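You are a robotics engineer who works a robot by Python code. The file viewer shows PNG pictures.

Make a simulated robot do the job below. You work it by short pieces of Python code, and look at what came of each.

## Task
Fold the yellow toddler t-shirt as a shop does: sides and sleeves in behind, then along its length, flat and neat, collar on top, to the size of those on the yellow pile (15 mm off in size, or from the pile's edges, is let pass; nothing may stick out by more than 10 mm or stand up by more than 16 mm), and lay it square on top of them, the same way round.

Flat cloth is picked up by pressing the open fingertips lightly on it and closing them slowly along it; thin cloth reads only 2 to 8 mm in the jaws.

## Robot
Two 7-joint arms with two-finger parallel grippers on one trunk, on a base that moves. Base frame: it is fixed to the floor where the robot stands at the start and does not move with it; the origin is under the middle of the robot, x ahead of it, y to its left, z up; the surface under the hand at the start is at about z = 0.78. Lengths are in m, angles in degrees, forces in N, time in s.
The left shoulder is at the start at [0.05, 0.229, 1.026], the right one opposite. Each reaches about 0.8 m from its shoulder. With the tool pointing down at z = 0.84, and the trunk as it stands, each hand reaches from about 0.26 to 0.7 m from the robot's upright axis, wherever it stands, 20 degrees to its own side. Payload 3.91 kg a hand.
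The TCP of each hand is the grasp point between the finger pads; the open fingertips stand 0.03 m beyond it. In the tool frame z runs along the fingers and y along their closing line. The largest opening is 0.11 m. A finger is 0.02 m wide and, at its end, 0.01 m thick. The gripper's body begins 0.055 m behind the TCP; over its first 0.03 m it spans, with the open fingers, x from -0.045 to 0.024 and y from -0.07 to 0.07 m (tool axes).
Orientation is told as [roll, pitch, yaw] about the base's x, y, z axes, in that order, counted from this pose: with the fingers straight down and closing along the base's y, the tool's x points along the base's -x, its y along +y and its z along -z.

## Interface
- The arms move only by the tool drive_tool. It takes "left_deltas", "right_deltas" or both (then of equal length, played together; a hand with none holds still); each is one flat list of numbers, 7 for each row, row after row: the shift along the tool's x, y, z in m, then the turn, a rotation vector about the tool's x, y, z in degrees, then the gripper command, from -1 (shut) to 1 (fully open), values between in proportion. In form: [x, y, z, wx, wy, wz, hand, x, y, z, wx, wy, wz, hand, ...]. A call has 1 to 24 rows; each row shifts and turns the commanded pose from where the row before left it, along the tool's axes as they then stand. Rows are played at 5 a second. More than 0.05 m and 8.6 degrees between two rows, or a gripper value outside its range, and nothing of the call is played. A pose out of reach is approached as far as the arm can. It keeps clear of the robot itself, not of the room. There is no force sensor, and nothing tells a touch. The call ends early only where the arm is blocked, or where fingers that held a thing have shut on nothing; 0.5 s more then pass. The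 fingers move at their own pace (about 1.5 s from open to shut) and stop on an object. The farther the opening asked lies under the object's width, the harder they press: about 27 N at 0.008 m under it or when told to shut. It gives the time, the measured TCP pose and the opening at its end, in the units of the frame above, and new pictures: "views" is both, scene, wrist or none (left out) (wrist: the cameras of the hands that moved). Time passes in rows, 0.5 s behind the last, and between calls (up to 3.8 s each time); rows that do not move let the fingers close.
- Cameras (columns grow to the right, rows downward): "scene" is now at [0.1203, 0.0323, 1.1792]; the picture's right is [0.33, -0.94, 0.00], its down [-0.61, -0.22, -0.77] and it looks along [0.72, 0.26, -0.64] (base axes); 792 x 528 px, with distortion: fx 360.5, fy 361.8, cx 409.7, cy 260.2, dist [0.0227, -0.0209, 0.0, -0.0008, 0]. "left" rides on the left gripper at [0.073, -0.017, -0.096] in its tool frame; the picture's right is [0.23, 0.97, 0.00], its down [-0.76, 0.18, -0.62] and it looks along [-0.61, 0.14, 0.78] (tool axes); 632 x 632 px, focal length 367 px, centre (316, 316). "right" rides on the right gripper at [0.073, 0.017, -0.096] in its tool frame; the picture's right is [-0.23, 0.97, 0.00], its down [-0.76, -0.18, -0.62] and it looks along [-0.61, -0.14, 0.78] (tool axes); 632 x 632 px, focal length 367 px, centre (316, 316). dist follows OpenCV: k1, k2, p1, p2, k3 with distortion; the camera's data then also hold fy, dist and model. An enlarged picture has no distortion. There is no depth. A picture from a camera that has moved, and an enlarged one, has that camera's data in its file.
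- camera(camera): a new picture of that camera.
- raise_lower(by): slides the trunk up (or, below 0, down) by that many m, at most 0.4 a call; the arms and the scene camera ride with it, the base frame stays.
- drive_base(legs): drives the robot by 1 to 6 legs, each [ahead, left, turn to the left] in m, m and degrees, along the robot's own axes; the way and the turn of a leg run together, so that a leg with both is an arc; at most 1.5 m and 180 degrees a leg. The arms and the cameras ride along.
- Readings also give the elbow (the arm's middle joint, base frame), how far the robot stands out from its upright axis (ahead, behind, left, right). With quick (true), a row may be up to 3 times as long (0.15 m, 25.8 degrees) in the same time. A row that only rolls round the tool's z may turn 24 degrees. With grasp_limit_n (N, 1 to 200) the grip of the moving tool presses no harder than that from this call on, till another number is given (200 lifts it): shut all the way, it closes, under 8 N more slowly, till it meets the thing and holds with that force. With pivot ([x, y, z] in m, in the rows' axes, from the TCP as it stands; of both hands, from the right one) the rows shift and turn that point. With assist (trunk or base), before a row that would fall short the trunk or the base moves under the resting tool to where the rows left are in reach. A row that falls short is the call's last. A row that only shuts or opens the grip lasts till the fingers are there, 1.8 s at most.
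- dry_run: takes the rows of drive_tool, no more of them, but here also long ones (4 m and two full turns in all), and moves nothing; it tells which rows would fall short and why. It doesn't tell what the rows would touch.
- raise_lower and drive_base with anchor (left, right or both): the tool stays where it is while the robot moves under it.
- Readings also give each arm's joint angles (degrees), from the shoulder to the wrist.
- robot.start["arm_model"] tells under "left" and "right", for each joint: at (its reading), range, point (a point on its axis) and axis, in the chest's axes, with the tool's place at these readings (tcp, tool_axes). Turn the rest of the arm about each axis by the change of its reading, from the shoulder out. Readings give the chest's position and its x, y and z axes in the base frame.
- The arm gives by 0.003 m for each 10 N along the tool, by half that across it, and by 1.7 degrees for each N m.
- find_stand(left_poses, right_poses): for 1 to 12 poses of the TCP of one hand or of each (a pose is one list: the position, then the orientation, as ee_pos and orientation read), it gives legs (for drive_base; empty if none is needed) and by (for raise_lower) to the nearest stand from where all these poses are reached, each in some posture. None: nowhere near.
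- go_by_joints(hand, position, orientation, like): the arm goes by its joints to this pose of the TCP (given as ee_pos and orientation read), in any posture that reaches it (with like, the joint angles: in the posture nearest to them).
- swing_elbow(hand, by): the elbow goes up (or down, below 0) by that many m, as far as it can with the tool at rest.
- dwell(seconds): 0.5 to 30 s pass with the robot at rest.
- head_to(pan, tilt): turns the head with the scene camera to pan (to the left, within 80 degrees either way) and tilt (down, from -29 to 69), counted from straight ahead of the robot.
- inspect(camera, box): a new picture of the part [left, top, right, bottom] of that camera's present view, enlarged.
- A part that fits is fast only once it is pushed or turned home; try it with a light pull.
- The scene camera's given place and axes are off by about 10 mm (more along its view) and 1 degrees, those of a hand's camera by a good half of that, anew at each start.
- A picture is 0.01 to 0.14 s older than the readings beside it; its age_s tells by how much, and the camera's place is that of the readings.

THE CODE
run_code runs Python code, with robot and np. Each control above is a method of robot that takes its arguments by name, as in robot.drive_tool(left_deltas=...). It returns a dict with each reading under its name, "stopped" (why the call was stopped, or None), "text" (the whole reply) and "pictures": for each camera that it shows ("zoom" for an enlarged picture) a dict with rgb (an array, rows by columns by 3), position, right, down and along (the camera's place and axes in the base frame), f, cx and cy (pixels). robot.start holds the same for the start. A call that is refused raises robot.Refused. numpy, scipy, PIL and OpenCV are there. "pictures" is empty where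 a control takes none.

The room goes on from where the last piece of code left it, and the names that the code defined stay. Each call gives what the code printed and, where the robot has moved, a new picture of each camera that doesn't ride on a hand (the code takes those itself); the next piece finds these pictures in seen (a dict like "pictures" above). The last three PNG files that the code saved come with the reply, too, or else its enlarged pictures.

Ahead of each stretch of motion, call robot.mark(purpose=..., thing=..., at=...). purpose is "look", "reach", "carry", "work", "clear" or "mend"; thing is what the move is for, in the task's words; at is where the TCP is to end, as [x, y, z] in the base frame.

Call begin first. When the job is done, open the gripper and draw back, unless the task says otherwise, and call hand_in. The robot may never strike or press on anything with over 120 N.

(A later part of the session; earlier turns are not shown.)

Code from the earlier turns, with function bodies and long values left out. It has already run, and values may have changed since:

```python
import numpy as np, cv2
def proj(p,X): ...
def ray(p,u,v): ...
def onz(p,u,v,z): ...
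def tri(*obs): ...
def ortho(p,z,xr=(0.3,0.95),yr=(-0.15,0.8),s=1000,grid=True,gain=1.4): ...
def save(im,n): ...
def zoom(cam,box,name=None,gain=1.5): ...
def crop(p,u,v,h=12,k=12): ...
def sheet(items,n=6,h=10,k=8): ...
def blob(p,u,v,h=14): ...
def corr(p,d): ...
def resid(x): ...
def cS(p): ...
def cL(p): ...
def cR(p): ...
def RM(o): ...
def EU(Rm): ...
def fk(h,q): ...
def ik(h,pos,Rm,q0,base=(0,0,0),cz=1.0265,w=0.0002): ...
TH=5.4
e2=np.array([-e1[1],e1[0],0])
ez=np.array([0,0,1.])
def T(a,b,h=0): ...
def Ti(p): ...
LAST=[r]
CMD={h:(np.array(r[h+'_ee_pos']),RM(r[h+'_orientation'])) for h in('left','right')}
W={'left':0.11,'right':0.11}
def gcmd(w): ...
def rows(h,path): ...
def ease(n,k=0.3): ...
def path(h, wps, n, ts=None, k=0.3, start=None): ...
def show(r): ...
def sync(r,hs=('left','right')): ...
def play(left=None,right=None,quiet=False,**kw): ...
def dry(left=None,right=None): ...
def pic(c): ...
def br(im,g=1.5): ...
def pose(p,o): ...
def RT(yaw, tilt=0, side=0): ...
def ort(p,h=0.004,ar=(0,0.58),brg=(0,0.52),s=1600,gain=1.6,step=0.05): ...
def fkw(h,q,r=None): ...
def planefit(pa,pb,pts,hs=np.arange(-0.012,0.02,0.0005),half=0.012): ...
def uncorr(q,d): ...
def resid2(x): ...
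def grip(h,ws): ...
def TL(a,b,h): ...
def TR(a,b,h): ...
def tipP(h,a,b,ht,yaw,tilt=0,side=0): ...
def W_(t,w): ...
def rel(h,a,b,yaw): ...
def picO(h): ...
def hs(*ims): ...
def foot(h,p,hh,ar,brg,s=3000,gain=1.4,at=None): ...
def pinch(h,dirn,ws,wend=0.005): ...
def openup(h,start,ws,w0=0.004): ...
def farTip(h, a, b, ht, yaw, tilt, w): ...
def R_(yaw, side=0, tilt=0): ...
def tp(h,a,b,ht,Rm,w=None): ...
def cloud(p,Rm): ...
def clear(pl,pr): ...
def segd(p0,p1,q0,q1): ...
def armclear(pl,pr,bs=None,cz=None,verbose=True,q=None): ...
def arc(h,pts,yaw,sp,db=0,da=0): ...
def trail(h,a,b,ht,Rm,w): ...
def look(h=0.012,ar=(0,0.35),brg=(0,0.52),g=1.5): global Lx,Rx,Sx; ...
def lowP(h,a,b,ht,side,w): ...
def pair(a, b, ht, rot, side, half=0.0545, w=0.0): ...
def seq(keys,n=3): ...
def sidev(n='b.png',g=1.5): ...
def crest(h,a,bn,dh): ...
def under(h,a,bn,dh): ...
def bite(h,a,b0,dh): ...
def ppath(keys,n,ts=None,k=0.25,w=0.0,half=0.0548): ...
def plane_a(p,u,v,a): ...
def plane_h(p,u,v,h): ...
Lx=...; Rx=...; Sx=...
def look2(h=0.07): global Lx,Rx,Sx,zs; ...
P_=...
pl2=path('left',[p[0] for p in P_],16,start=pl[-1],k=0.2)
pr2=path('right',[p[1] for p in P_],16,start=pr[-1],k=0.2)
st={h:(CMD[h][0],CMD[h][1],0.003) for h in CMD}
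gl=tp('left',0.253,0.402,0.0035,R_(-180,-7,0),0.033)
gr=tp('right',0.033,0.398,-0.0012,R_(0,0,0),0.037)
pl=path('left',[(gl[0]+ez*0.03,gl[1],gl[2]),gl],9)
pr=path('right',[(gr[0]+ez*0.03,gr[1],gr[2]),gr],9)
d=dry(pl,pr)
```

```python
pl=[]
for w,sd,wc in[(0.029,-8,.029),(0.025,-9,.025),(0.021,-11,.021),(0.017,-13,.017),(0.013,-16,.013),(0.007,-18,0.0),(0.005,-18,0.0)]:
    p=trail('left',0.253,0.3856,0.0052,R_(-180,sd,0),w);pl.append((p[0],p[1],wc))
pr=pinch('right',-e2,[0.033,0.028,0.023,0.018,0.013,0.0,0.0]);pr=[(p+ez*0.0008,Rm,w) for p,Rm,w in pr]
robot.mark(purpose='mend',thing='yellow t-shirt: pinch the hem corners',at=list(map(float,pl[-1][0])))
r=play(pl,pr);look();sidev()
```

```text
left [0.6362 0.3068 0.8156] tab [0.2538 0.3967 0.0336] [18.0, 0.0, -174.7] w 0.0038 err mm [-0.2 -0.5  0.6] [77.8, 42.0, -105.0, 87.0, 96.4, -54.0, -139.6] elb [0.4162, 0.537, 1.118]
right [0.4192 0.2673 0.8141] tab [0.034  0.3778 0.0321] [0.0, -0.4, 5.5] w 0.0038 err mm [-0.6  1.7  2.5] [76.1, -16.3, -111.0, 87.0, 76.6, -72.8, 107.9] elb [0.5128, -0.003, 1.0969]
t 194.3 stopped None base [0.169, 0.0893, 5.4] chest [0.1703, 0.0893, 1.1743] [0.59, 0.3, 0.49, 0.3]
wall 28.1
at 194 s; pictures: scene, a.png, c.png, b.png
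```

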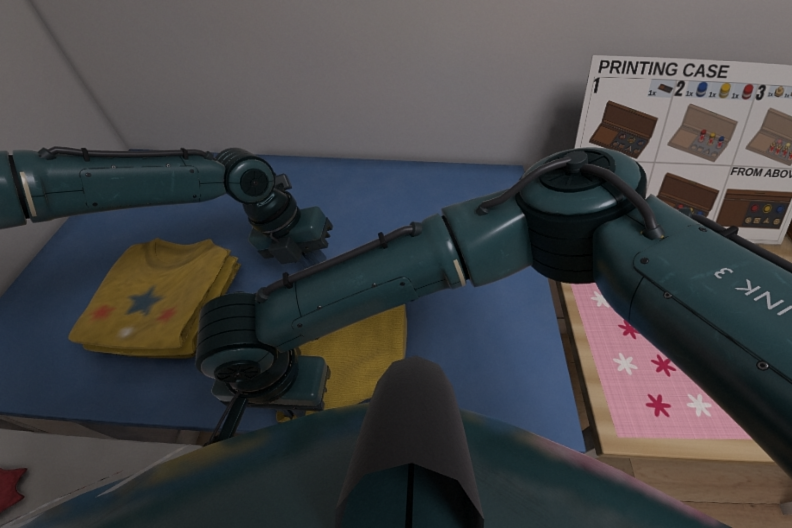

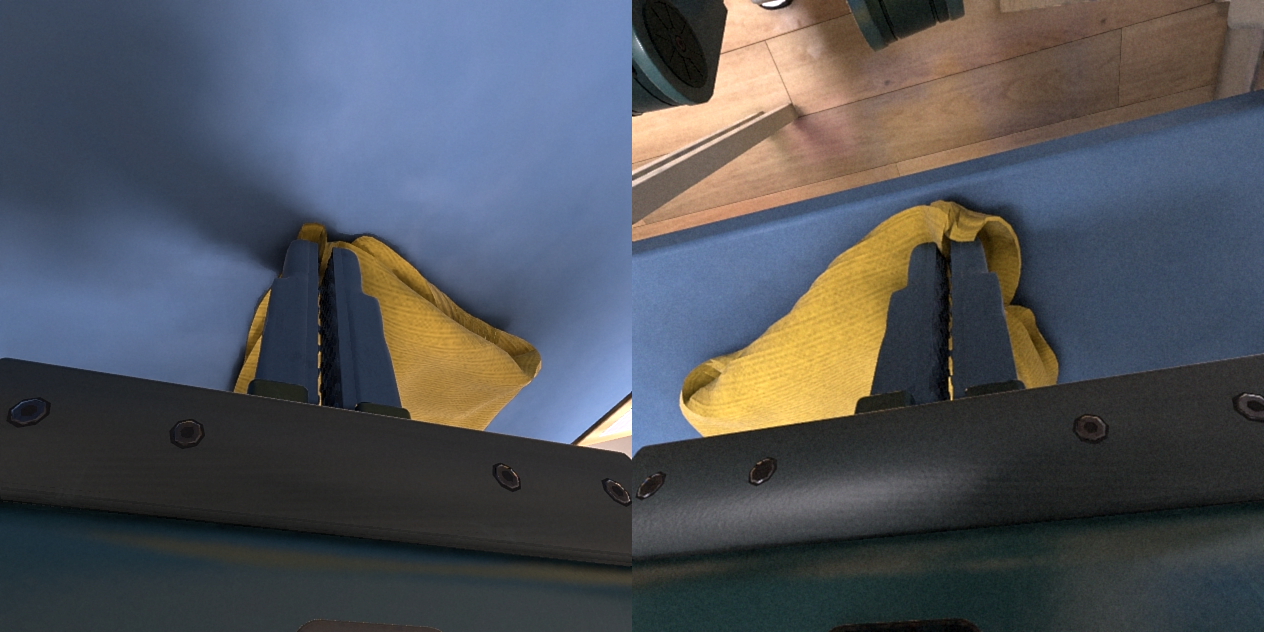

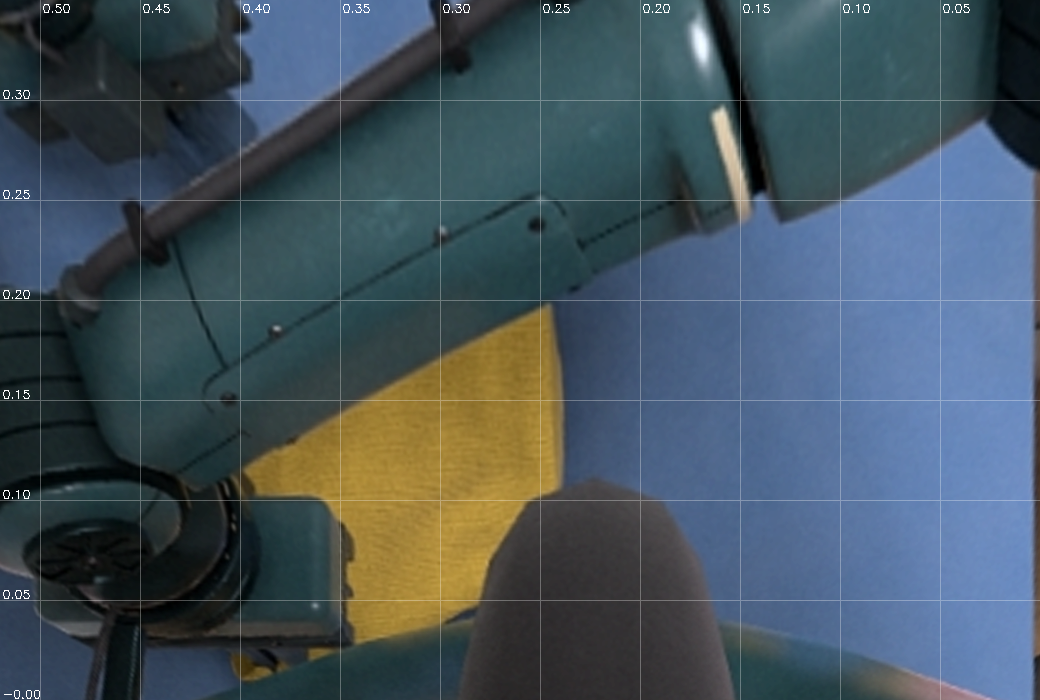

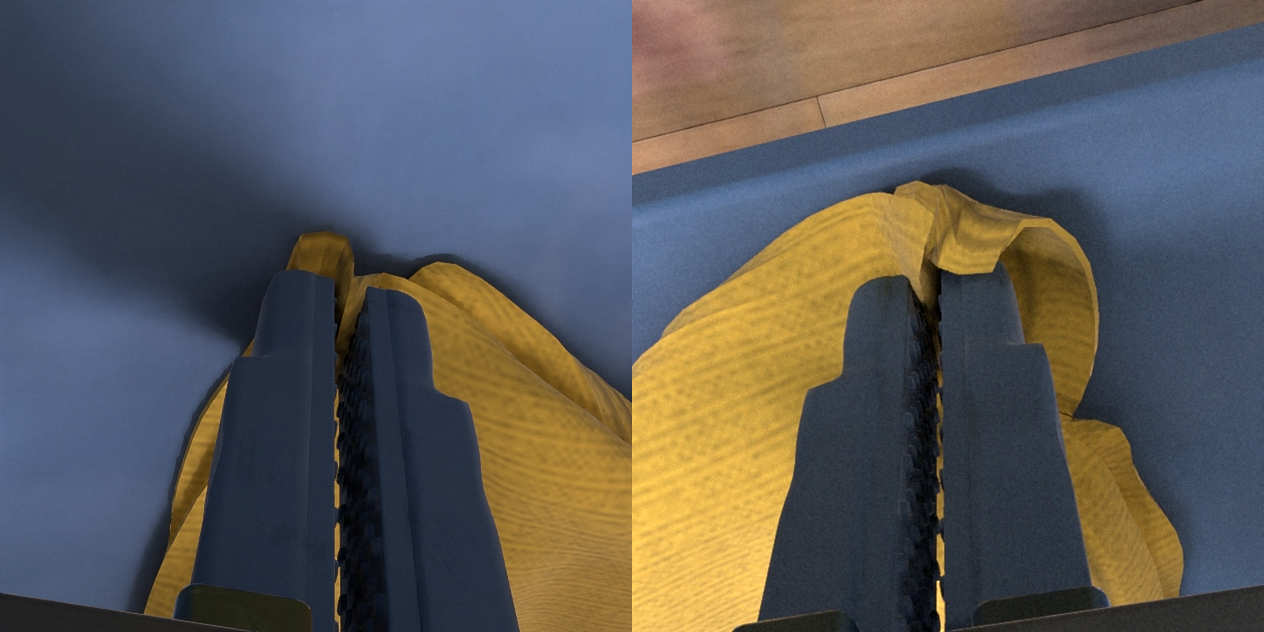

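```python
pl=path('left',[tp('left',0.253,0.378,0.04,R_(-180,-14,0)),tp('left',0.252,0.335,0.11,R_(-180,-6,0)),tp('left',0.25,0.26,0.145,R_(-180,0,0)),tp('left',0.25,0.205,0.14,R_(-180,0,0))],15)
pr=path('right',[tp('right',0.034,0.373,0.04,R_(0,2,0)),tp('right',0.036,0.332,0.11,R_(0,8,0)),tp('right',0.04,0.26,0.145,R_(0,14,0)),tp('right',0.042,0.205,0.14,R_(0,18,0))],15)
d=dry(pl,pr)
if 'every row' in d['text']:
    robot.mark(purpose='mend',thing='yellow t-shirt: open the length fold',at=list(map(float,pl[-1][0])))
    r=play(pl,pr);look()
```

```text
every row is in reach
left [0.6522 0.1154 0.9527] tab [0.2517 0.2046 0.1707] [0.1, 0.0, -174.5] w 0.0038 err mm [ 0.7 -0.2  0.7] [96.1, 7.3, -103.7, 78.1, 98.8, -78.5, -110.8] elb [0.5041, 0.371, 1.1989]
right [0.4464 0.0809 0.9508] tab [0.0435 0.1896 0.1688] [18.0, -0.1, 5.5] w 0.0024 err mm [ 0.1 -0.1  0.3] [88.7, 34.8, -98.0, 136.3, 78.9, -67.2, 102.8] elb [0.522, -0.2689, 1.161]
t 197.8 stopped None base [0.169, 0.0893, 5.4] chest [0.1707, 0.0894, 1.1701] [0.58, 0.3, 0.31, 0.45]
wall 38.2
at 198 s; pictures: scene, a.png, c.png
```

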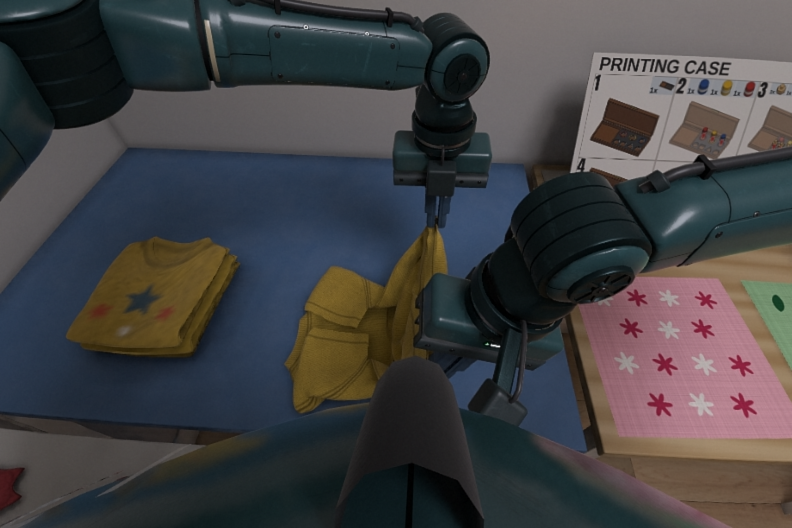

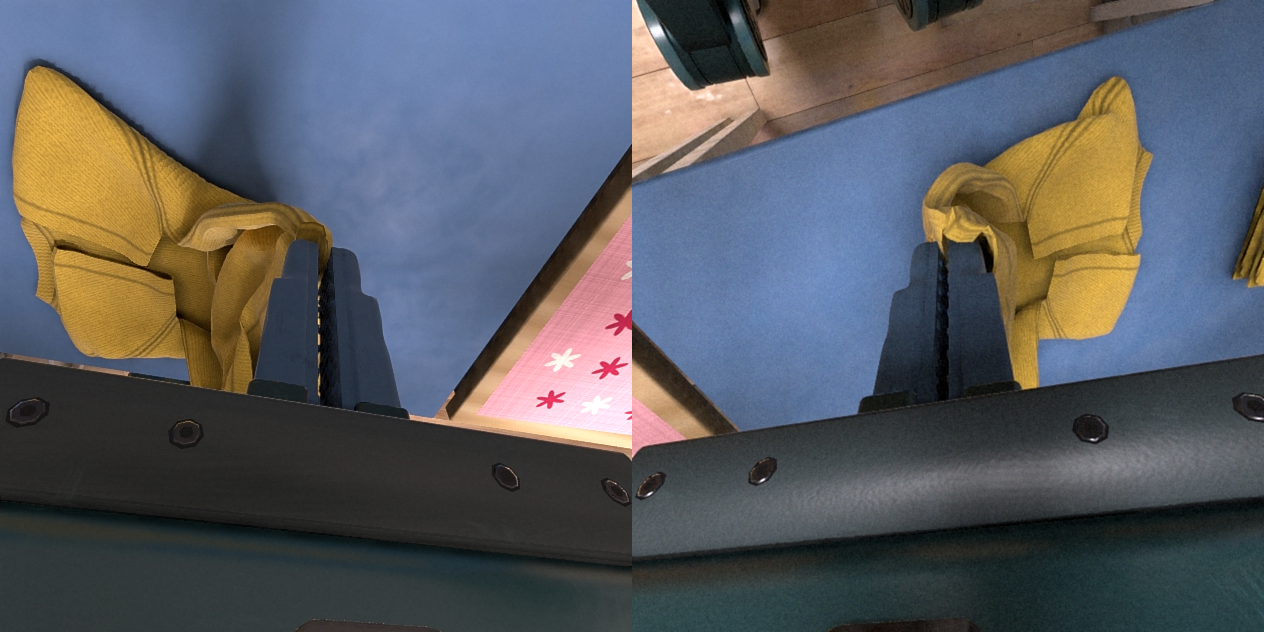

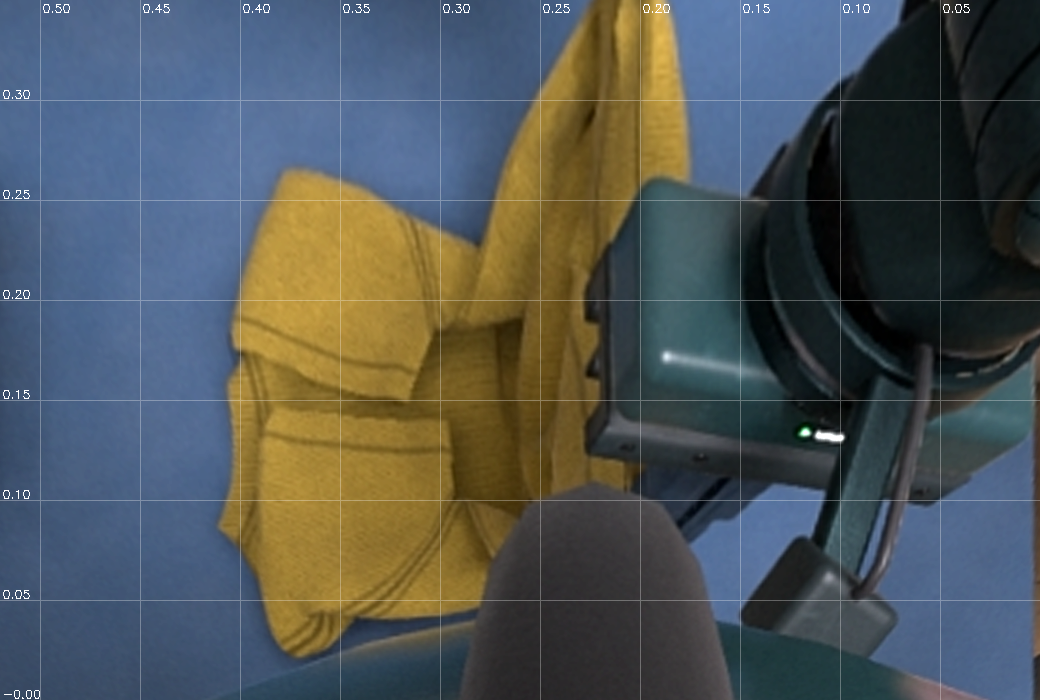

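```python
look()
print(CMD, W)
```

```text
{'left': (array([0.6515, 0.1156, 0.952 ]), array([[ 0.9956,  0.0941,  0.    ],
       [ 0.0941, -0.9956,  0.    ],
       [ 0.    ,  0.    , -1.    ]])), 'right': (array([0.4463, 0.081 , 0.9505]), array([[-0.9956, -0.0895, -0.0291],
       [-0.0941,  0.9468,  0.3076],
       [ 0.    ,  0.309 , -0.9511]]))} {'left': np.float64(0.0), 'right': np.float64(0.0)}
at 198 s; pictures: a.png, c.png
```

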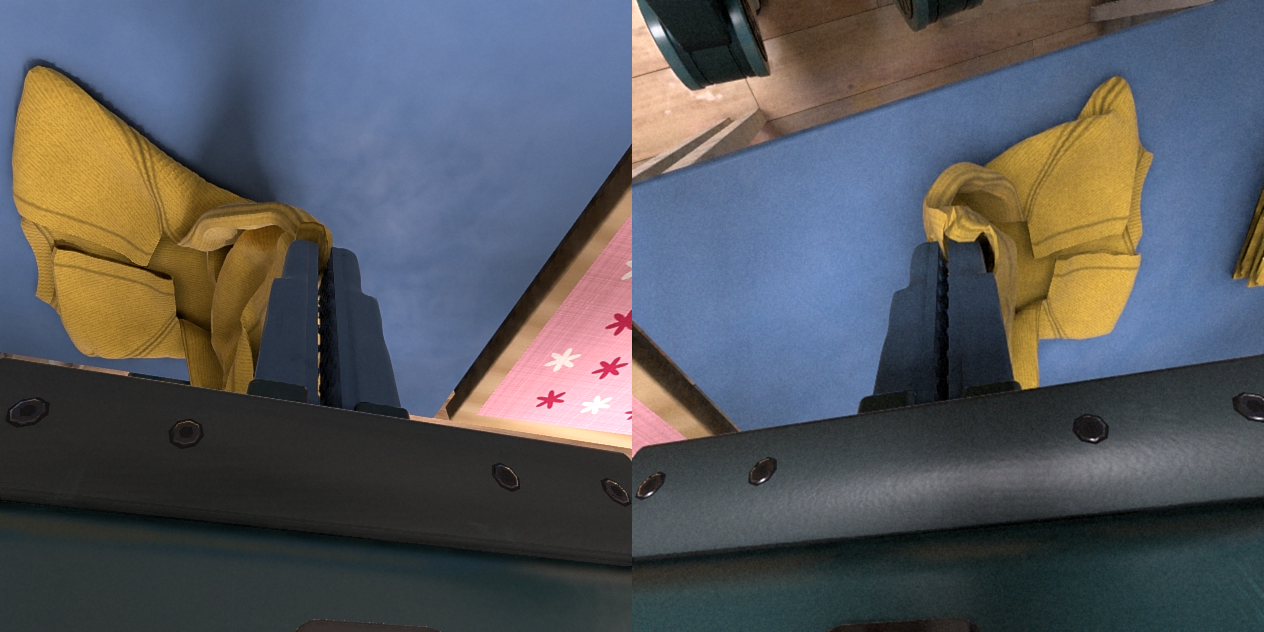

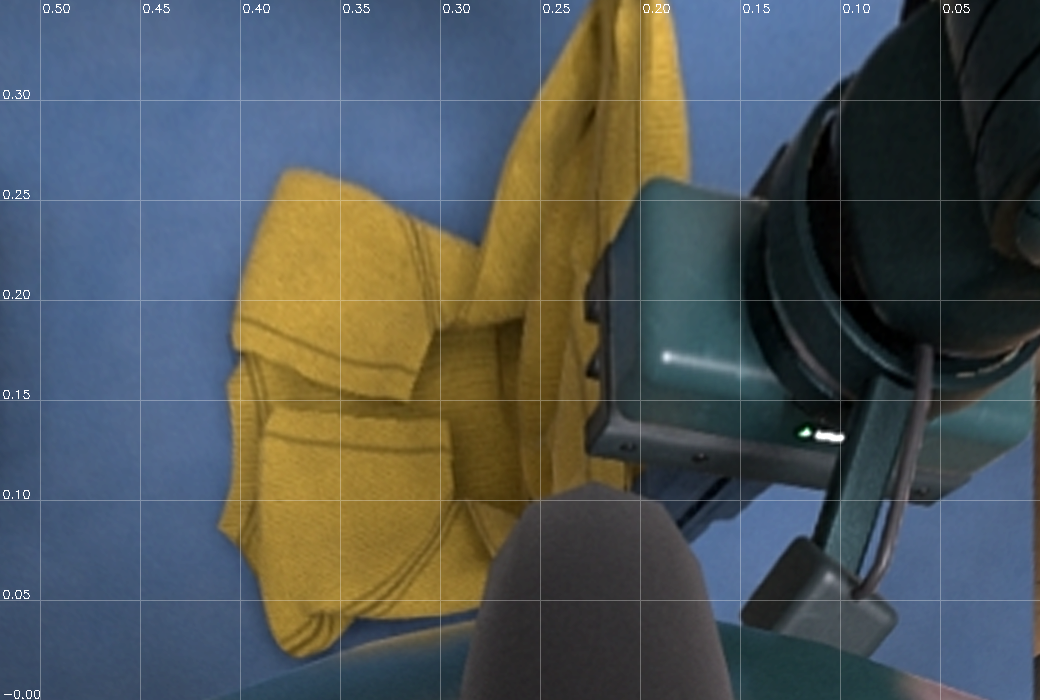

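```python
save(br(Sx['rgb'],1.5),'c.png')
zl=zoom('left',[0,40,400,440],'a.png');zr=zoom('right',[200,40,600,440],'b.png')
print(LAST[0]['text'])
```

```text
time: 197.8
left_ee_pos: [0.6522, 0.1154, 0.9527]
left_orientation: [0.1, 0.0, -174.5]
left_width: 0.0038
left_joint angles: [96.1, 7.3, -103.7, 78.1, 98.8, -78.5, -110.8]
left_elbow: [0.5041, 0.371, 1.1989]
right_ee_pos: [0.4464, 0.0809, 0.9508]
right_orientation: [18.0, -0.1, 5.5]
right_width: 0.0024
right_joint angles: [88.7, 34.8, -98.0, 136.3, 78.9, -67.2, 102.8]
right_elbow: [0.522, -0.2689, 1.161]
left joints allow a turn about the tool's z of: [60.0, -290.0]
right joints allow a turn about the tool's z of: [70.0, -280.0]
trunk travel left (down, up): [-0.394, 0.109]
robot x, y, heading: [0.169, 0.0893, 5.4]
stands out: [0.58, 0.3, 0.31, 0.45]
chest position: [0.1707, 0.0894, 1.1701]
chest axes: [[0.9955, 0.0951, 0.0], [-0.0951, 0.9955, -0.0002], [0.0, 0.0002, 1.0]]
head pan, tilt: [3.1, 52.0]
at 198 s; pictures: c.png, a.png, b.png
```

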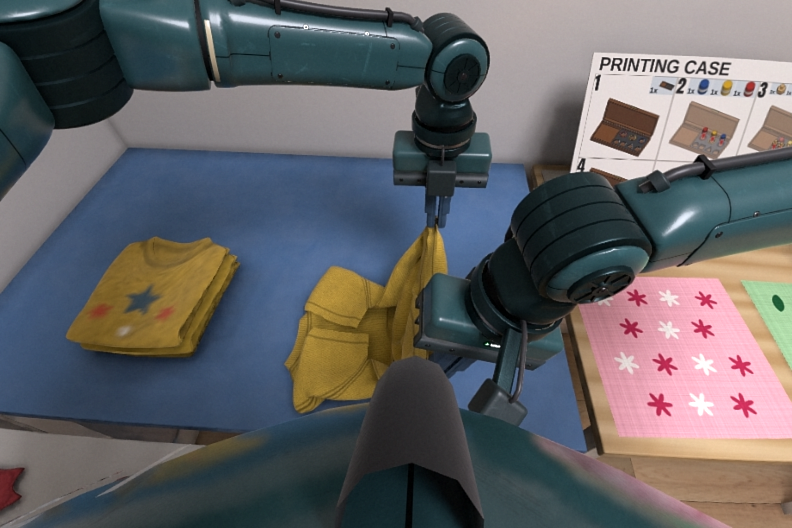

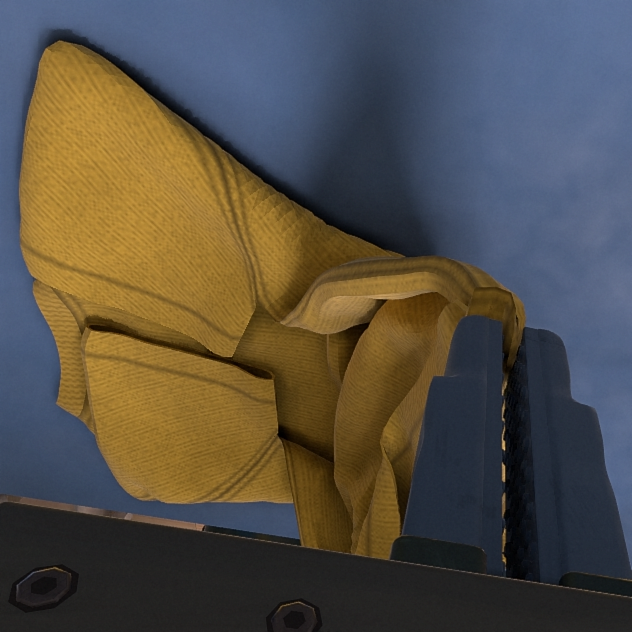

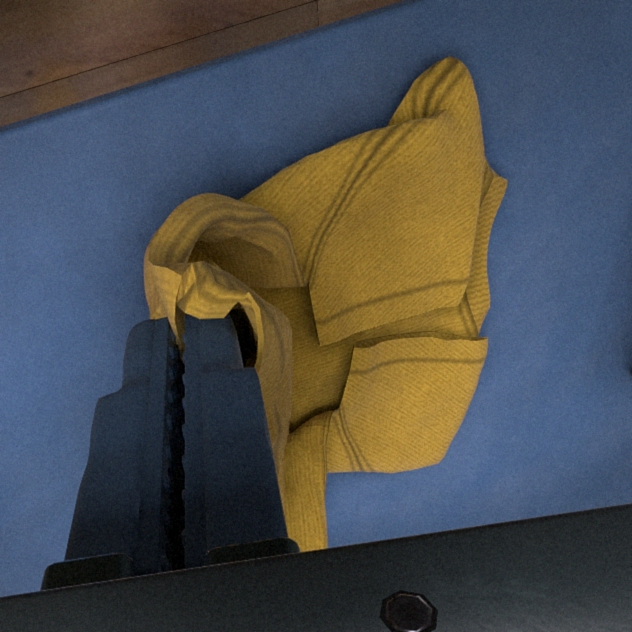

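```python
def BS(a,b,hd): p=T(a,b,0);return (p[0],p[1],TH+hd)
q0l=np.array(LAST[0]['left_joint angles']);q0r=np.array(LAST[0]['right_joint angles'])
def chain(keys,bs,cz,q=None,n=4,verbose=False):
    pl,pr=seq(keys,n);ql,qr=q or (q0l,q0r);out=[]
    for a,b in zip(pl,pr):
        ql,el,A=ik('left',a[0],a[1],ql,bs,cz);qr,er,B=ik('right',b[0],b[1],qr,bs,cz)
        out.append((el,er,min(segd(A[3],A[5],B[5],b[0]),segd(A[3],A[5],B[3],B[5]),segd(B[3],B[5],A[5],a[0]))))
        if verbose: print(Ti(a[0]).round(3),ql.round(),qr.round(),np.round(out[-1],3),Ti(A[3]).round(2),Ti(B[3]).round(2))
    return np.array(out),(ql,qr)
o,q1=chain([(0.15,0.25,0.05,0,0),(0.06,0.25,0.02,90,0)],BS(-0.30,0.22,0),1.17,verbose=True)
print('edge')
for ba in(-0.42,-0.47,-0.52):
  for cz in(1.0,1.08,1.17):
    o,q2=chain([(0.06,0.25,0.05,90,0),(-0.03,0.25,0.03,90,-55),(0,0.25,0.005,90,-55)],BS(ba,0.22,0),cz,q=q1)
    print(ba,cz,o[:,:2].max(0).round(4),o[:,2].min().round(3),q2[0].round(),q2[1].round())
print('pile')
for hd in(25,30,35,40):
  for cz in(0.98,1.04,1.10,1.17):
    res=[]
    for sd in(-10,0,10,20):
        o,q3=chain([(0.0,0.4,0.26,90,0),(0.1,0.623,0.25,90,0),(0.235,0.623,0.085,90,sd)],BS(-0.24,0.225,hd),cz,q=q1,n=2)
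        res.append((o[-3,:2].max().round(3),o[-1,0].round(3),o[-1,1].round(3)))
    print(hd,cz,np.array(res).tolist())
```

```text
[0.208 0.25  0.08 ] [  86.   10. -108.   69.   97.  -74. -122.] [  84.   10. -106.   97.   78.  -74.   90.] [0.   0.   0.12] [0.06 0.48 0.36] [ 0.06 -0.04  0.35]
[0.181 0.272 0.072] [  87.   17. -109.   80.   94.  -70.  -95.] [  85.   14. -108.  104.   77.  -71.   71.] [0.    0.    0.141] [0.05 0.52 0.36] [ 0.05 -0.07  0.36]
[0.146 0.29  0.065] [  87.   23. -110.   92.   90.  -67.  -67.] [  86.   18. -111.  108.   76.  -67.   49.] [0.    0.    0.143] [0.04 0.55 0.36] [ 0.05 -0.09  0.36]
[0.105 0.302 0.057] [  86.   29. -111.  103.   83.  -65.  -36.] [  87.   20. -114.  109.   77.  -64.   25.] [0.    0.    0.145] [0.03 0.58 0.36] [ 0.05 -0.1   0.36]
[0.061 0.306 0.05 ] [  84.   32. -112.  113.   75.  -65.   -4.] [  87.   20. -115.  108.   79.  -62.    1.] [0.    0.    0.145] [0.02 0.6  0.35] [ 0.05 -0.1   0.37]
edge
-0.42 1.0 [0.0179 0.    ] 0.127 [ 106.   24. -127.  140.   26.  -87.   39.] [  99.   16. -117.  133.   30.  -93.   35.]
-0.42 1.08 [0. 0.] 0.145 [  79.   30. -120.  132.    6.  -91.   26.] [  87.   14. -124.  126.   16.  -93.   37.]
-0.42 1.17 [0. 0.] 0.145 [  67.   28. -123.  119.   -7.  -85.   29.] [  73.   13. -129.  113.    4.  -89.   38.]
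-0.47 1.0 [0. 0.] 0.145 [  89.   34. -109.  131.   21.  -85.   17.] [  96.   20. -114.  125.   28.  -86.   26.]
-0.47 1.08 [0. 0.] 0.145 [  78.   33. -114.  124.    8.  -82.   20.] [  85.   19. -120.  119.   15.  -85.   29.]
-0.47 1.17 [0. 0.] 0.145 [  67.   29. -118.  112.   -4.  -77.   25.] [  74.   15. -125.  106.    5.  -80.   33.]
-0.52 1.0 [0. 0.] 0.145 [  87.   35. -105.  122.   23.  -78.   10.] [  93.   22. -111.  116.   27.  -79.   18.]
-0.52 1.08 [0. 0.] 0.145 [  78.   33. -110.  115.   11.  -74.   15.] [  84.   20. -116.  110.   16.  -76.   23.]
-0.52 1.17 [0. 0.] 0.145 [  64.   30. -110.  103.   -2.  -68.   18.] [  72.   17. -119.   98.    5.  -72.   27.]
pile
25 0.98 [[0.012, 0.0, 0.0], [0.012, 0.0, 0.008], [0.012, 0.008, 0.021], [0.012, 0.033, 0.036]]
25 1.04 [[0.0, 0.0, 0.0], [0.0, 0.0, 0.003], [0.0, 0.003, 0.016], [0.0, 0.028, 0.031]]
25 1.1 [[0.0, 0.0, 0.0], [0.0, 0.0, 0.002], [0.0, 0.002, 0.015], [0.0, 0.028, 0.031]]
25 1.17 [[0.0, 0.0, 0.0], [0.0, 0.0, 0.005], [0.0, 0.006, 0.019], [0.0, 0.032, 0.035]]
30 0.98 [[0.0, 0.0, 0.0], [0.0, 0.0, 0.0], [0.0, 0.023, 0.006], [0.0, 0.048, 0.021]]
30 1.04 [[0.0, 0.0, 0.0], [0.0, 0.0, 0.0], [0.0, 0.018, 0.001], [0.0, 0.043, 0.016]]
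30 1.1 [[0.0, 0.0, 0.0], [0.0, 0.0, 0.0], [0.0, 0.017, 0.0], [0.0, 0.043, 0.016]]
30 1.17 [[0.0, 0.0, 0.0], [0.0, 0.0, 0.0], [0.0, 0.021, 0.004], [0.0, 0.047, 0.021]]
35 0.98 [[0.0, 0.0, 0.0], [0.0, 0.013, 0.0], [0.0, 0.038, 0.0], [0.0, 0.063, 0.006]]
35 1.04 [[0.0, 0.0, 0.0], [0.0, 0.007, 0.0], [0.0, 0.033, 0.0], [0.0, 0.058, 0.002]]
35 1.1 [[0.0, 0.0, 0.0], [0.0, 0.006, 0.0], [0.0, 0.032, 0.0], [0.0, 0.057, 0.001]]
35 1.17 [[0.0, 0.0, 0.0], [0.0, 0.01, 0.0], [0.0, 0.036, 0.0], [0.0, 0.061, 0.006]]
40 0.98 [[0.0, 0.002, 0.0], [0.0, 0.027, 0.0], [0.0, 0.053, 0.0], [0.0, 0.078, 0.0]]
40 1.04 [[0.0, 0.0, 0.0], [0.0, 0.022, 0.0], [0.0, 0.048, 0.0], [0.0, 0.073, 0.0]]
40 1.1 [[0.0, 0.0, 0.0], [0.0, 0.021, 0.0], [0.0, 0.047, 0.0], [0.0, 0.072, 0.0]]
40 1.17 [[0.0, 0.0, 0.0], [0.0, 0.025, 0.0], [0.0, 0.05, 0.0], [0.0, 0.076, 0.0]]
at 198 s; pictures: none, as the robot has not moved
```

```python
def reachrange(bs,cz,ac=0.135,half=0.0545):
    res=[]
    for sgn,side in((-1,20),(1,-30)):
        ql,qr=q0l,q0r;ok=None
        for b in (np.arange(0.25,-0.06,-0.015) if sgn<0 else np.arange(0.25,0.55,0.015)):
            A,B=pair(ac,b,0.005,0,side,half=half)
            ql,el,PA=ik('left',A[0],A[1],ql,bs,cz);qr,er,PB=ik('right',B[0],B[1],qr,bs,cz)
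            cl=min(segd(PA[3],PA[5],PB[5],B[0]),segd(PA[3],PA[5],PB[3],PB[5]),segd(PB[3],PB[5],PA[5],A[0]))
            if max(el,er)>0.001 or cl<0.095: ok=(round(b-sgn*0.015,3),round(el,3),round(er,3),round(cl,3));break
        res.append(ok)
    return res
for ba,bb,hd in[(-0.228,0.225,0),(-0.228,0.17,0),(-0.26,0.2,0),(-0.228,0.2,-10),(-0.26,0.2,-10),(-0.26,0.2,-20),(-0.26,0.2,15)]:
    print(ba,bb,hd,reachrange(BS(ba,bb,hd),1.17))
```

```text
-0.228 0.225 0 [(np.float64(0.145), np.float64(0.002), np.float64(0.0), np.float64(0.128)), (np.float64(0.31), np.float64(0.0), np.float64(0.004), np.float64(0.123))]
-0.228 0.17 0 [(np.float64(0.085), np.float64(0.006), np.float64(0.0), np.float64(0.128)), (np.float64(0.265), np.float64(0.0), np.float64(0.011), np.float64(0.126))]
-0.26 0.2 0 [(np.float64(0.13), np.float64(0.007), np.float64(0.0), np.float64(0.122)), (np.float64(0.28), np.float64(0.0), np.float64(0.002), np.float64(0.116))]
-0.228 0.2 -10 [(np.float64(0.055), np.float64(0.005), np.float64(0.0), np.float64(0.131)), (np.float64(0.235), np.float64(0.0), np.float64(0.004), np.float64(0.134))]
-0.26 0.2 -10 [(np.float64(0.07), np.float64(0.005), np.float64(0.0), np.float64(0.126)), (np.float64(0.235), np.float64(0.0), np.float64(0.007), np.float64(0.132))]
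-0.26 0.2 -20 [(np.float64(0.01), np.float64(0.006), np.float64(0.0), np.float64(0.127)), (np.float64(0.235), np.float64(0.0), np.float64(0.041), np.float64(0.166))]
-0.26 0.2 15 [(np.float64(0.235), np.float64(0.005), np.float64(0.0), np.float64(0.11)), (np.float64(0.295), np.float64(0.0), np.float64(0.0), np.float64(0.094))]
at 198 s; pictures: none, as the robot has not moved
```

```python
bs0=BS(-0.228,0.225,0)
for cz in(1.17,1.12,1.07):
  for b,sl in((0.06,0),(0.06,-8),(0.05,-8),(0.06,-15),(0.045,-15)):
    A=tp('left',0.24,b,0.012,R_(-180,sl,0));B=tp('right',0.03,b,0.012,R_(0,25,0))
    ql,el,PA=ik('left',A[0],A[1],q0l,bs0,cz);qr,er,PB=ik('right',B[0],B[1],q0r,bs0,cz)
    print(cz,b,sl,round(el,4),round(er,4),ql.round(),qr.round())
```

```text
1.17 0.06 0 0.008 0.0 [  69.  -21.  -90.   41.   72.  -79. -117.] [  74.   70. -116.  134.   66.  -42.   66.]
1.17 0.06 -8 0.0 0.0 [  78.  -18. -107.   46.   94.  -65. -116.] [  74.   70. -116.  134.   66.  -42.   66.]
1.17 0.05 -8 0.0 0.0 [  77.  -20. -107.   42.   95.  -66. -117.] [  74.   73. -116.  134.   68.  -42.   63.]
1.17 0.06 -15 0.0 0.0 [  77.  -12. -105.   54.   94.  -59. -115.] [  74.   70. -116.  134.   66.  -42.   66.]
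1.17 0.045 -15 0.0 0.0 [  77.  -15. -105.   49.   94.  -59. -117.] [  74.   74. -116.  133.   69.  -42.   61.]
1.12 0.06 0 0.0024 0.0 [  76.  -21.  -90.   43.   77.  -83. -115.] [  78.   75. -111.  140.   74.  -49.   64.]
1.12 0.06 -8 0.0 0.0 [  84.  -15. -105.   52.   96.  -69. -113.] [  78.   75. -111.  140.   74.  -49.   64.]
1.12 0.05 -8 0.0 0.0 [  83.  -18. -105.   49.   97.  -69. -114.] [  78.   77. -111.  139.   75.  -49.   61.]
1.12 0.06 -15 0.0 0.0 [  83.  -10. -103.   59.   96.  -62. -112.] [  78.   75. -111.  140.   74.  -49.   64.]
1.12 0.045 -15 0.0 0.0 [  82.  -13. -103.   55.   96.  -63. -113.] [  78.   78. -110.  139.   76.  -49.   59.]
1.07 0.06 0 0.0 0.008 [  87.  -21.  -99.   46.   94.  -82. -114.] [  87.   77. -108.  142.   86.  -56.   61.]
1.07 0.06 -8 0.0 0.008 [  89.  -14. -102.   56.   99.  -73. -111.] [  87.   77. -108.  142.   86.  -56.   61.]
1.07 0.05 -8 0.0 0.0067 [  89.  -16. -102.   53.   99.  -73. -112.] [  87.   80. -107.  142.   87.  -56.   58.]
1.07 0.06 -15 0.0 0.008 [  88.   -8. -100.   63.   98.  -66. -111.] [  87.   77. -108.  142.   86.  -56.   61.]
1.07 0.045 -15 0.0 0.0059 [  88.  -11. -100.   59.   98.  -67. -111.] [  87.   81. -107.  142.   88.  -56.   57.]
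at 198 s; pictures: none, as the robot has not moved
```

```python
RL=R_(-180,-10,0);RR=R_(0,25,0)
pl=path('left',[tp('left',0.247,0.13,0.13,R_(-180,-4,0)),tp('left',0.244,0.078,0.07,R_(-180,-9,0)),tp('left',0.242,0.055,0.022,RL)],10,k=0.25)
pr=path('right',[tp('right',0.038,0.13,0.13,R_(0,22,0)),tp('right',0.034,0.078,0.07,RR),tp('right',0.032,0.055,0.022,RR)],10,k=0.25)
d=dry(pl,pr)
if 'every row' in d['text']:
    robot.mark(purpose='mend',thing='yellow t-shirt: open the length fold again',at=list(pl[-1][0]))
    play(pl,pr);look()
```

```text
every row is in reach
left [ 0.6577 -0.0298  0.8343] tab [0.2435 0.0596 0.0523] [10.2, 0.1, -174.7] w 0.0038 err mm [ 0.5 -0.5  0.8] [77.5, -16.9, -105.1, 46.3, 93.8, -64.4, -116.9] elb [0.4909, 0.241, 1.1069]
right [ 0.4516 -0.0721  0.8308] tab [0.0343 0.0368 0.0488] [25.1, 0.2, 5.4] w 0.0024 err mm [ 0.8  0.6 -0.4] [70.0, 71.9, -110.4, 133.5, 68.5, -44.3, 62.7] elb [0.3743, -0.412, 1.129]
t 201.1 stopped None base [0.169, 0.0893, 5.4] chest [0.1706, 0.0894, 1.1745] [0.58, 0.3, 0.3, 0.58]
wall 32.4
at 201 s; pictures: scene, a.png, c.png
```

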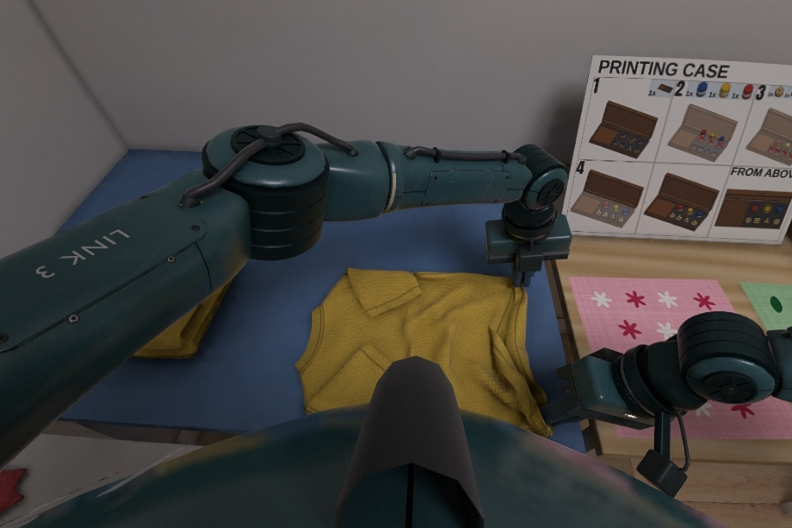

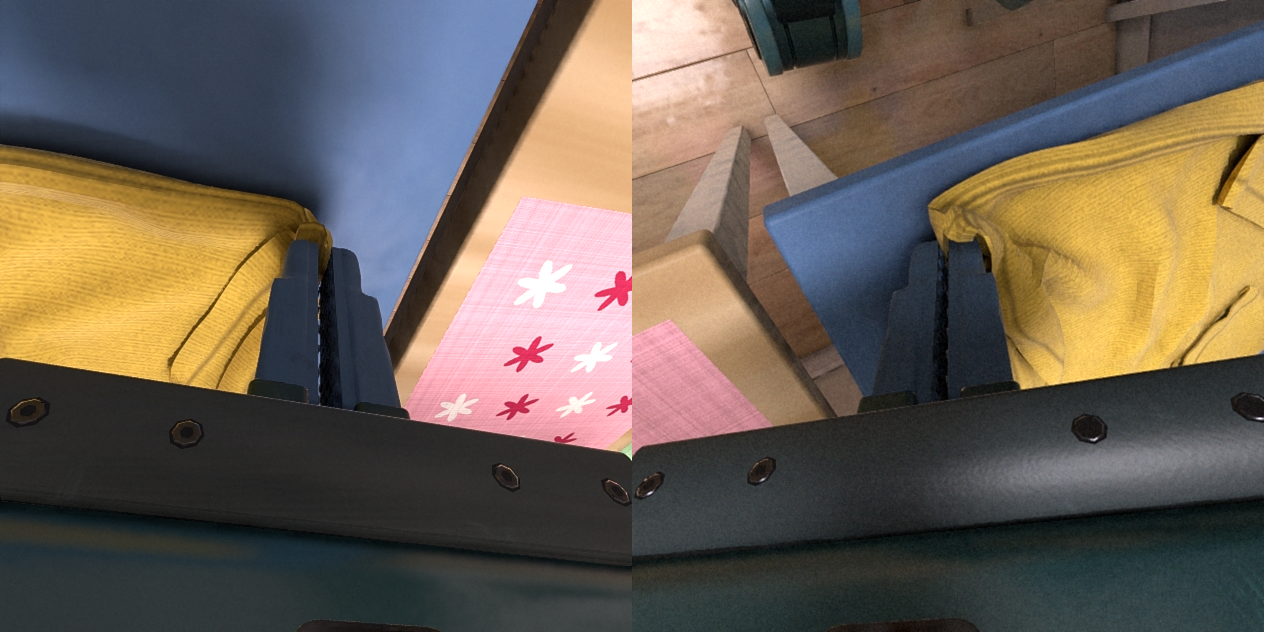

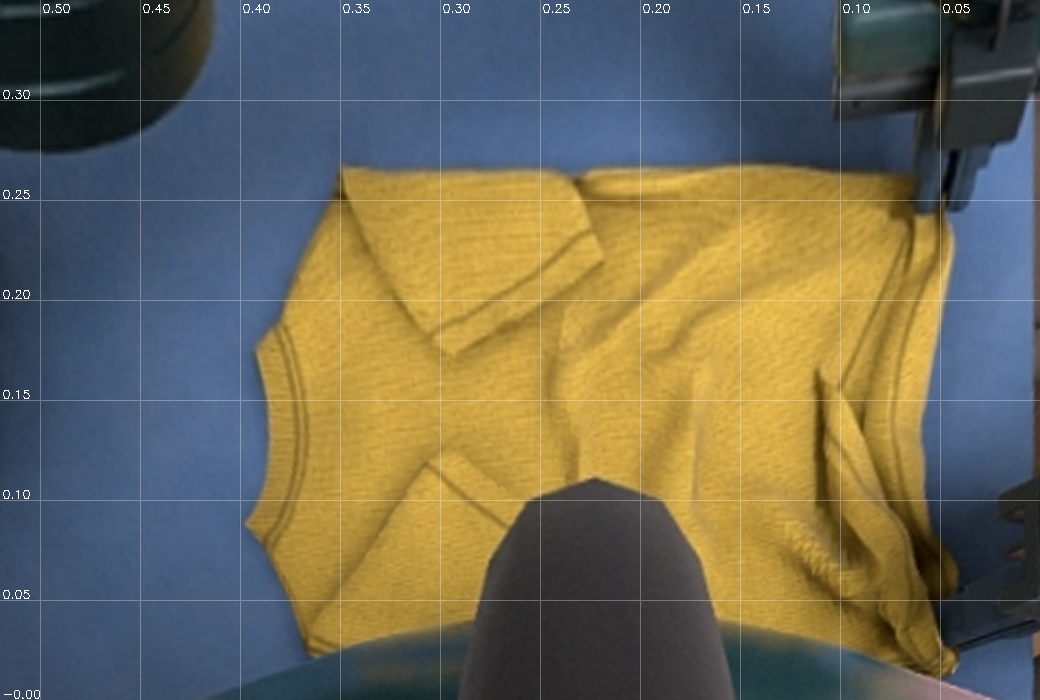

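```python
z1=zoom('scene',[420,250,600,440],'a.png',1.7)
z2=zoom('right',[270,100,570,400],'b.png',1.0)
z3=zoom('left',[70,110,370,410],'c.png',1.0)
```

```text
at 201 s; pictures: a.png, b.png, c.png
```

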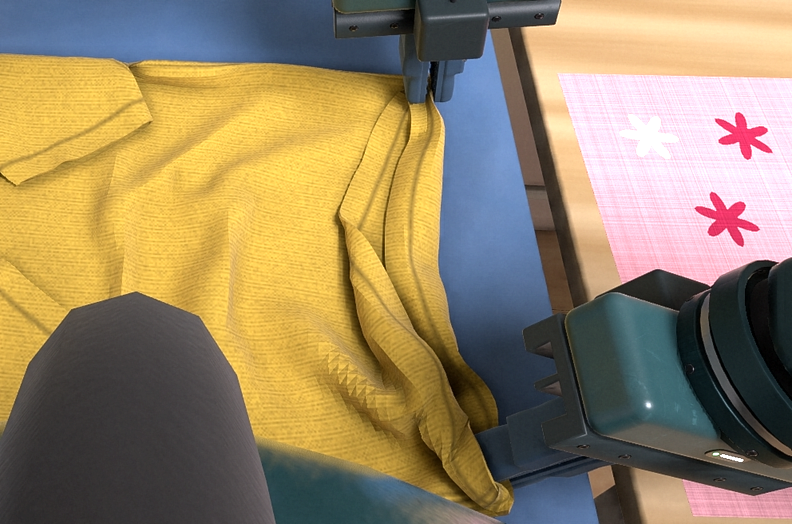

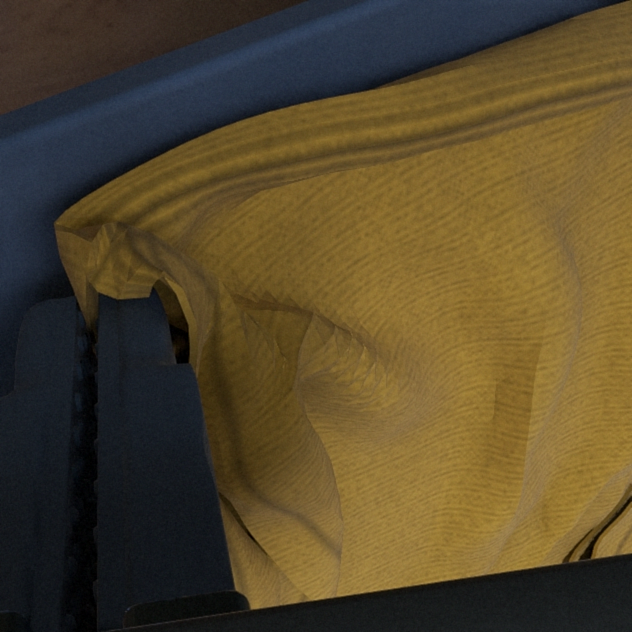

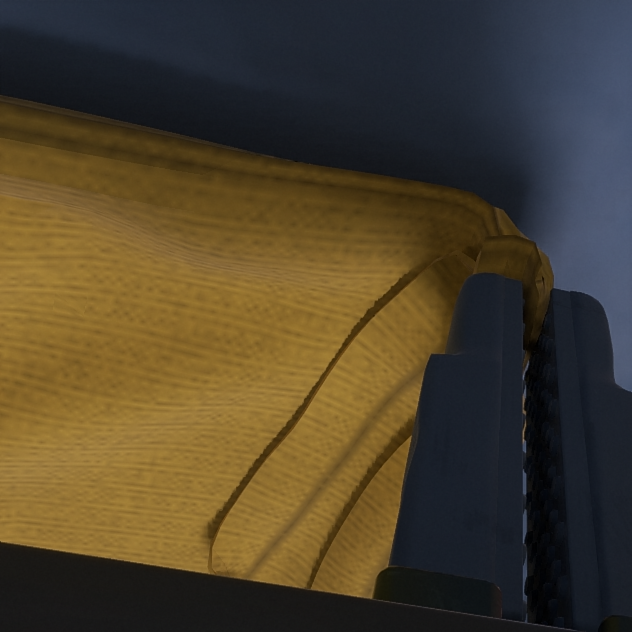

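```python
def two(keysL,keysR,n,ts=None,k=0.25):
    return path('left',keysL,n,ts=ts,k=k),path('right',keysR,n,ts=ts,k=k)
aL,aR=0.362,0.110
KL=[tp('left',0.275,0.11,0.12,R_(-180,-12,5)),tp('left',0.32,0.24,0.28,R_(-180,-5,12)),tp('left',aL,0.40,0.375,R_(-180,0,15))]
KR=[tp('right',0.030,0.11,0.12,R_(0,20,0)),tp('right',0.068,0.24,0.28,R_(0,12,0)),tp('right',aR,0.40,0.375,R_(0,15,0))]
pl,pr=two(KL,KR,16,ts=[0.22,0.62,1])
o,q=armclear(pl[1::2],pr[1::2])
d=dry(pl,pr)
KL2=[tp('left',aL,0.37,0.30,R_(-180,0,15)),tp('left',aL,0.25,0.19,R_(-180,-5,20)),tp('left',aL,0.14,0.08,R_(-180,-10,28)),tp('left',aL,0.08,0.015,R_(-180,-12,30))]
KR2=[tp('right',aR,0.37,0.30,R_(0,15,0)),tp('right',aR,0.25,0.19,R_(0,20,0)),tp('right',aR,0.14,0.08,R_(0,25,0)),tp('right',aR,0.08,0.015,R_(0,25,0))]
o,q=armclear(KL2,KR2,q=q)
```

```text
[0.249 0.07  0.071] [  80.  -14. -104.   51.   94.  -65. -115.] [  72.   71. -109.  137.   68.  -48.   67.] [0.25  0.251 0.    0.   ]
[0.267 0.102 0.127] [  87.   -5. -102.   63.   94.  -66. -112.] [  83.   64. -107.  142.   75.  -58.   78.] [0.251 0.252 0.    0.005]
[0.286 0.149 0.198] [  95.    3. -100.   71.   95.  -71. -112.] [ 93.  49. -96. 142.  88. -69.  92.] [0.245 0.246 0.    0.004]
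[0.303 0.201 0.268] [ 103.   10.  -98.   75.   97.  -78. -115.] [102.  34. -88. 133. 101. -75.  99.] [0.228 0.231 0.    0.   ]
[0.32  0.26  0.323] [ 108.   16.  -96.   76.   99.  -83. -120.] [108.  20. -84. 118. 109. -81.  99.] [0.205 0.216 0.    0.   ]
[0.337 0.326 0.369] [ 112.   22.  -96.   73.  100.  -88. -129.] [111.   8. -81. 101. 112. -84.  96.] [0.186 0.21  0.    0.   ]
[0.351 0.381 0.396] [ 115.   26.  -96.   70.   99.  -91. -137.] [114.  -2. -80.  86. 113. -85.  93.] [0.167 0.206 0.    0.   ]
[0.355 0.4   0.404] [ 115.   28.  -96.   69.   99.  -92. -139.] [114.  -5. -79.  81. 113. -86.  91.] [0.159 0.204 0.    0.   ]
right hand would fall short: row 5 (row 5: joint 4 at its end (1 is at the shoulder); short by 0.022 m and 1.0 degrees; another posture of the arm reaches the last pose; with assist the robot looks for a place from which the rows are in reach)
[0.355 0.37  0.329] [ 109.   27.  -98.   75.   95.  -85. -132.] [108.   1. -85.  94. 107. -79.  94.] [0.175 0.204 0.    0.   ]
[0.353 0.252 0.218] [  98.   15. -102.   77.   84.  -69. -115.] [ 96.  28. -95. 120.  92. -66.  92.] [0.198 0.202 0.    0.   ]
[0.349 0.145 0.106] [  85.   -1. -107.   65.   66.  -55.  -99.] [  83.   51. -106.  125.   81.  -51.   73.] [0.189 0.199 0.    0.   ]
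[0.348 0.085 0.04 ] [  75.  -15. -110.   45.   62.  -47.  -99.] [  76.   59. -111.  119.   80.  -44.   59.] [0.186 0.198 0.    0.   ]
at 201 s; pictures: scene
```

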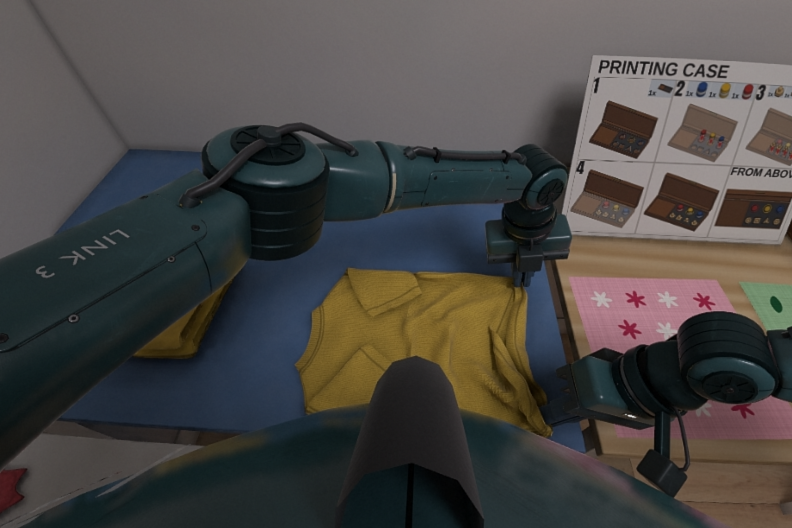

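```python
KL=[tp('left',0.305,0.11,0.12,R_(-180,-12,10)),tp('left',0.342,0.24,0.28,R_(-180,-5,14)),tp('left',aL,0.40,0.375,R_(-180,0,15))]
KR=[tp('right',0.062,0.11,0.12,R_(0,8,0)),tp('right',0.090,0.24,0.28,R_(0,5,0)),tp('right',aR,0.40,0.375,R_(0,10,0))]
pl,pr=two(KL,KR,17,ts=[0.24,0.63,1])
d=dry(pl,pr)
if 'every row' in d['text']:
    robot.mark(purpose='mend',thing='yellow t-shirt: lift by the hem so it hangs smooth',at=list(pl[-1][0]))
    play(pl,pr);look(ar=(0,0.5))
```

```text
every row is in reach
left [0.7364 0.3204 1.1869] tab [0.3548 0.4008 0.4049] [0.2, 14.7, -174.4] w 0.0038 err mm [-0.5  0.8  0.9] [115.8, 27.6, -96.8, 68.1, 99.8, -92.0, -139.8] elb [0.442, 0.4719, 1.2951]
right [0.4952 0.2865 1.1864] tab [0.1115 0.3897 0.4044] [9.9, -0.3, 5.3] w 0.0024 err mm [-0.1  0.9 -0.1] [114.7, -9.4, -78.6, 75.9, 112.1, -92.2, 90.3] elb [0.5081, -0.0382, 1.3032]
t 205.0 stopped None base [0.169, 0.0893, 5.4] chest [0.1706, 0.0891, 1.1734] [0.66, 0.3, 0.42, 0.3]
wall 61.6
at 205 s; pictures: scene, a.png, c.png
```

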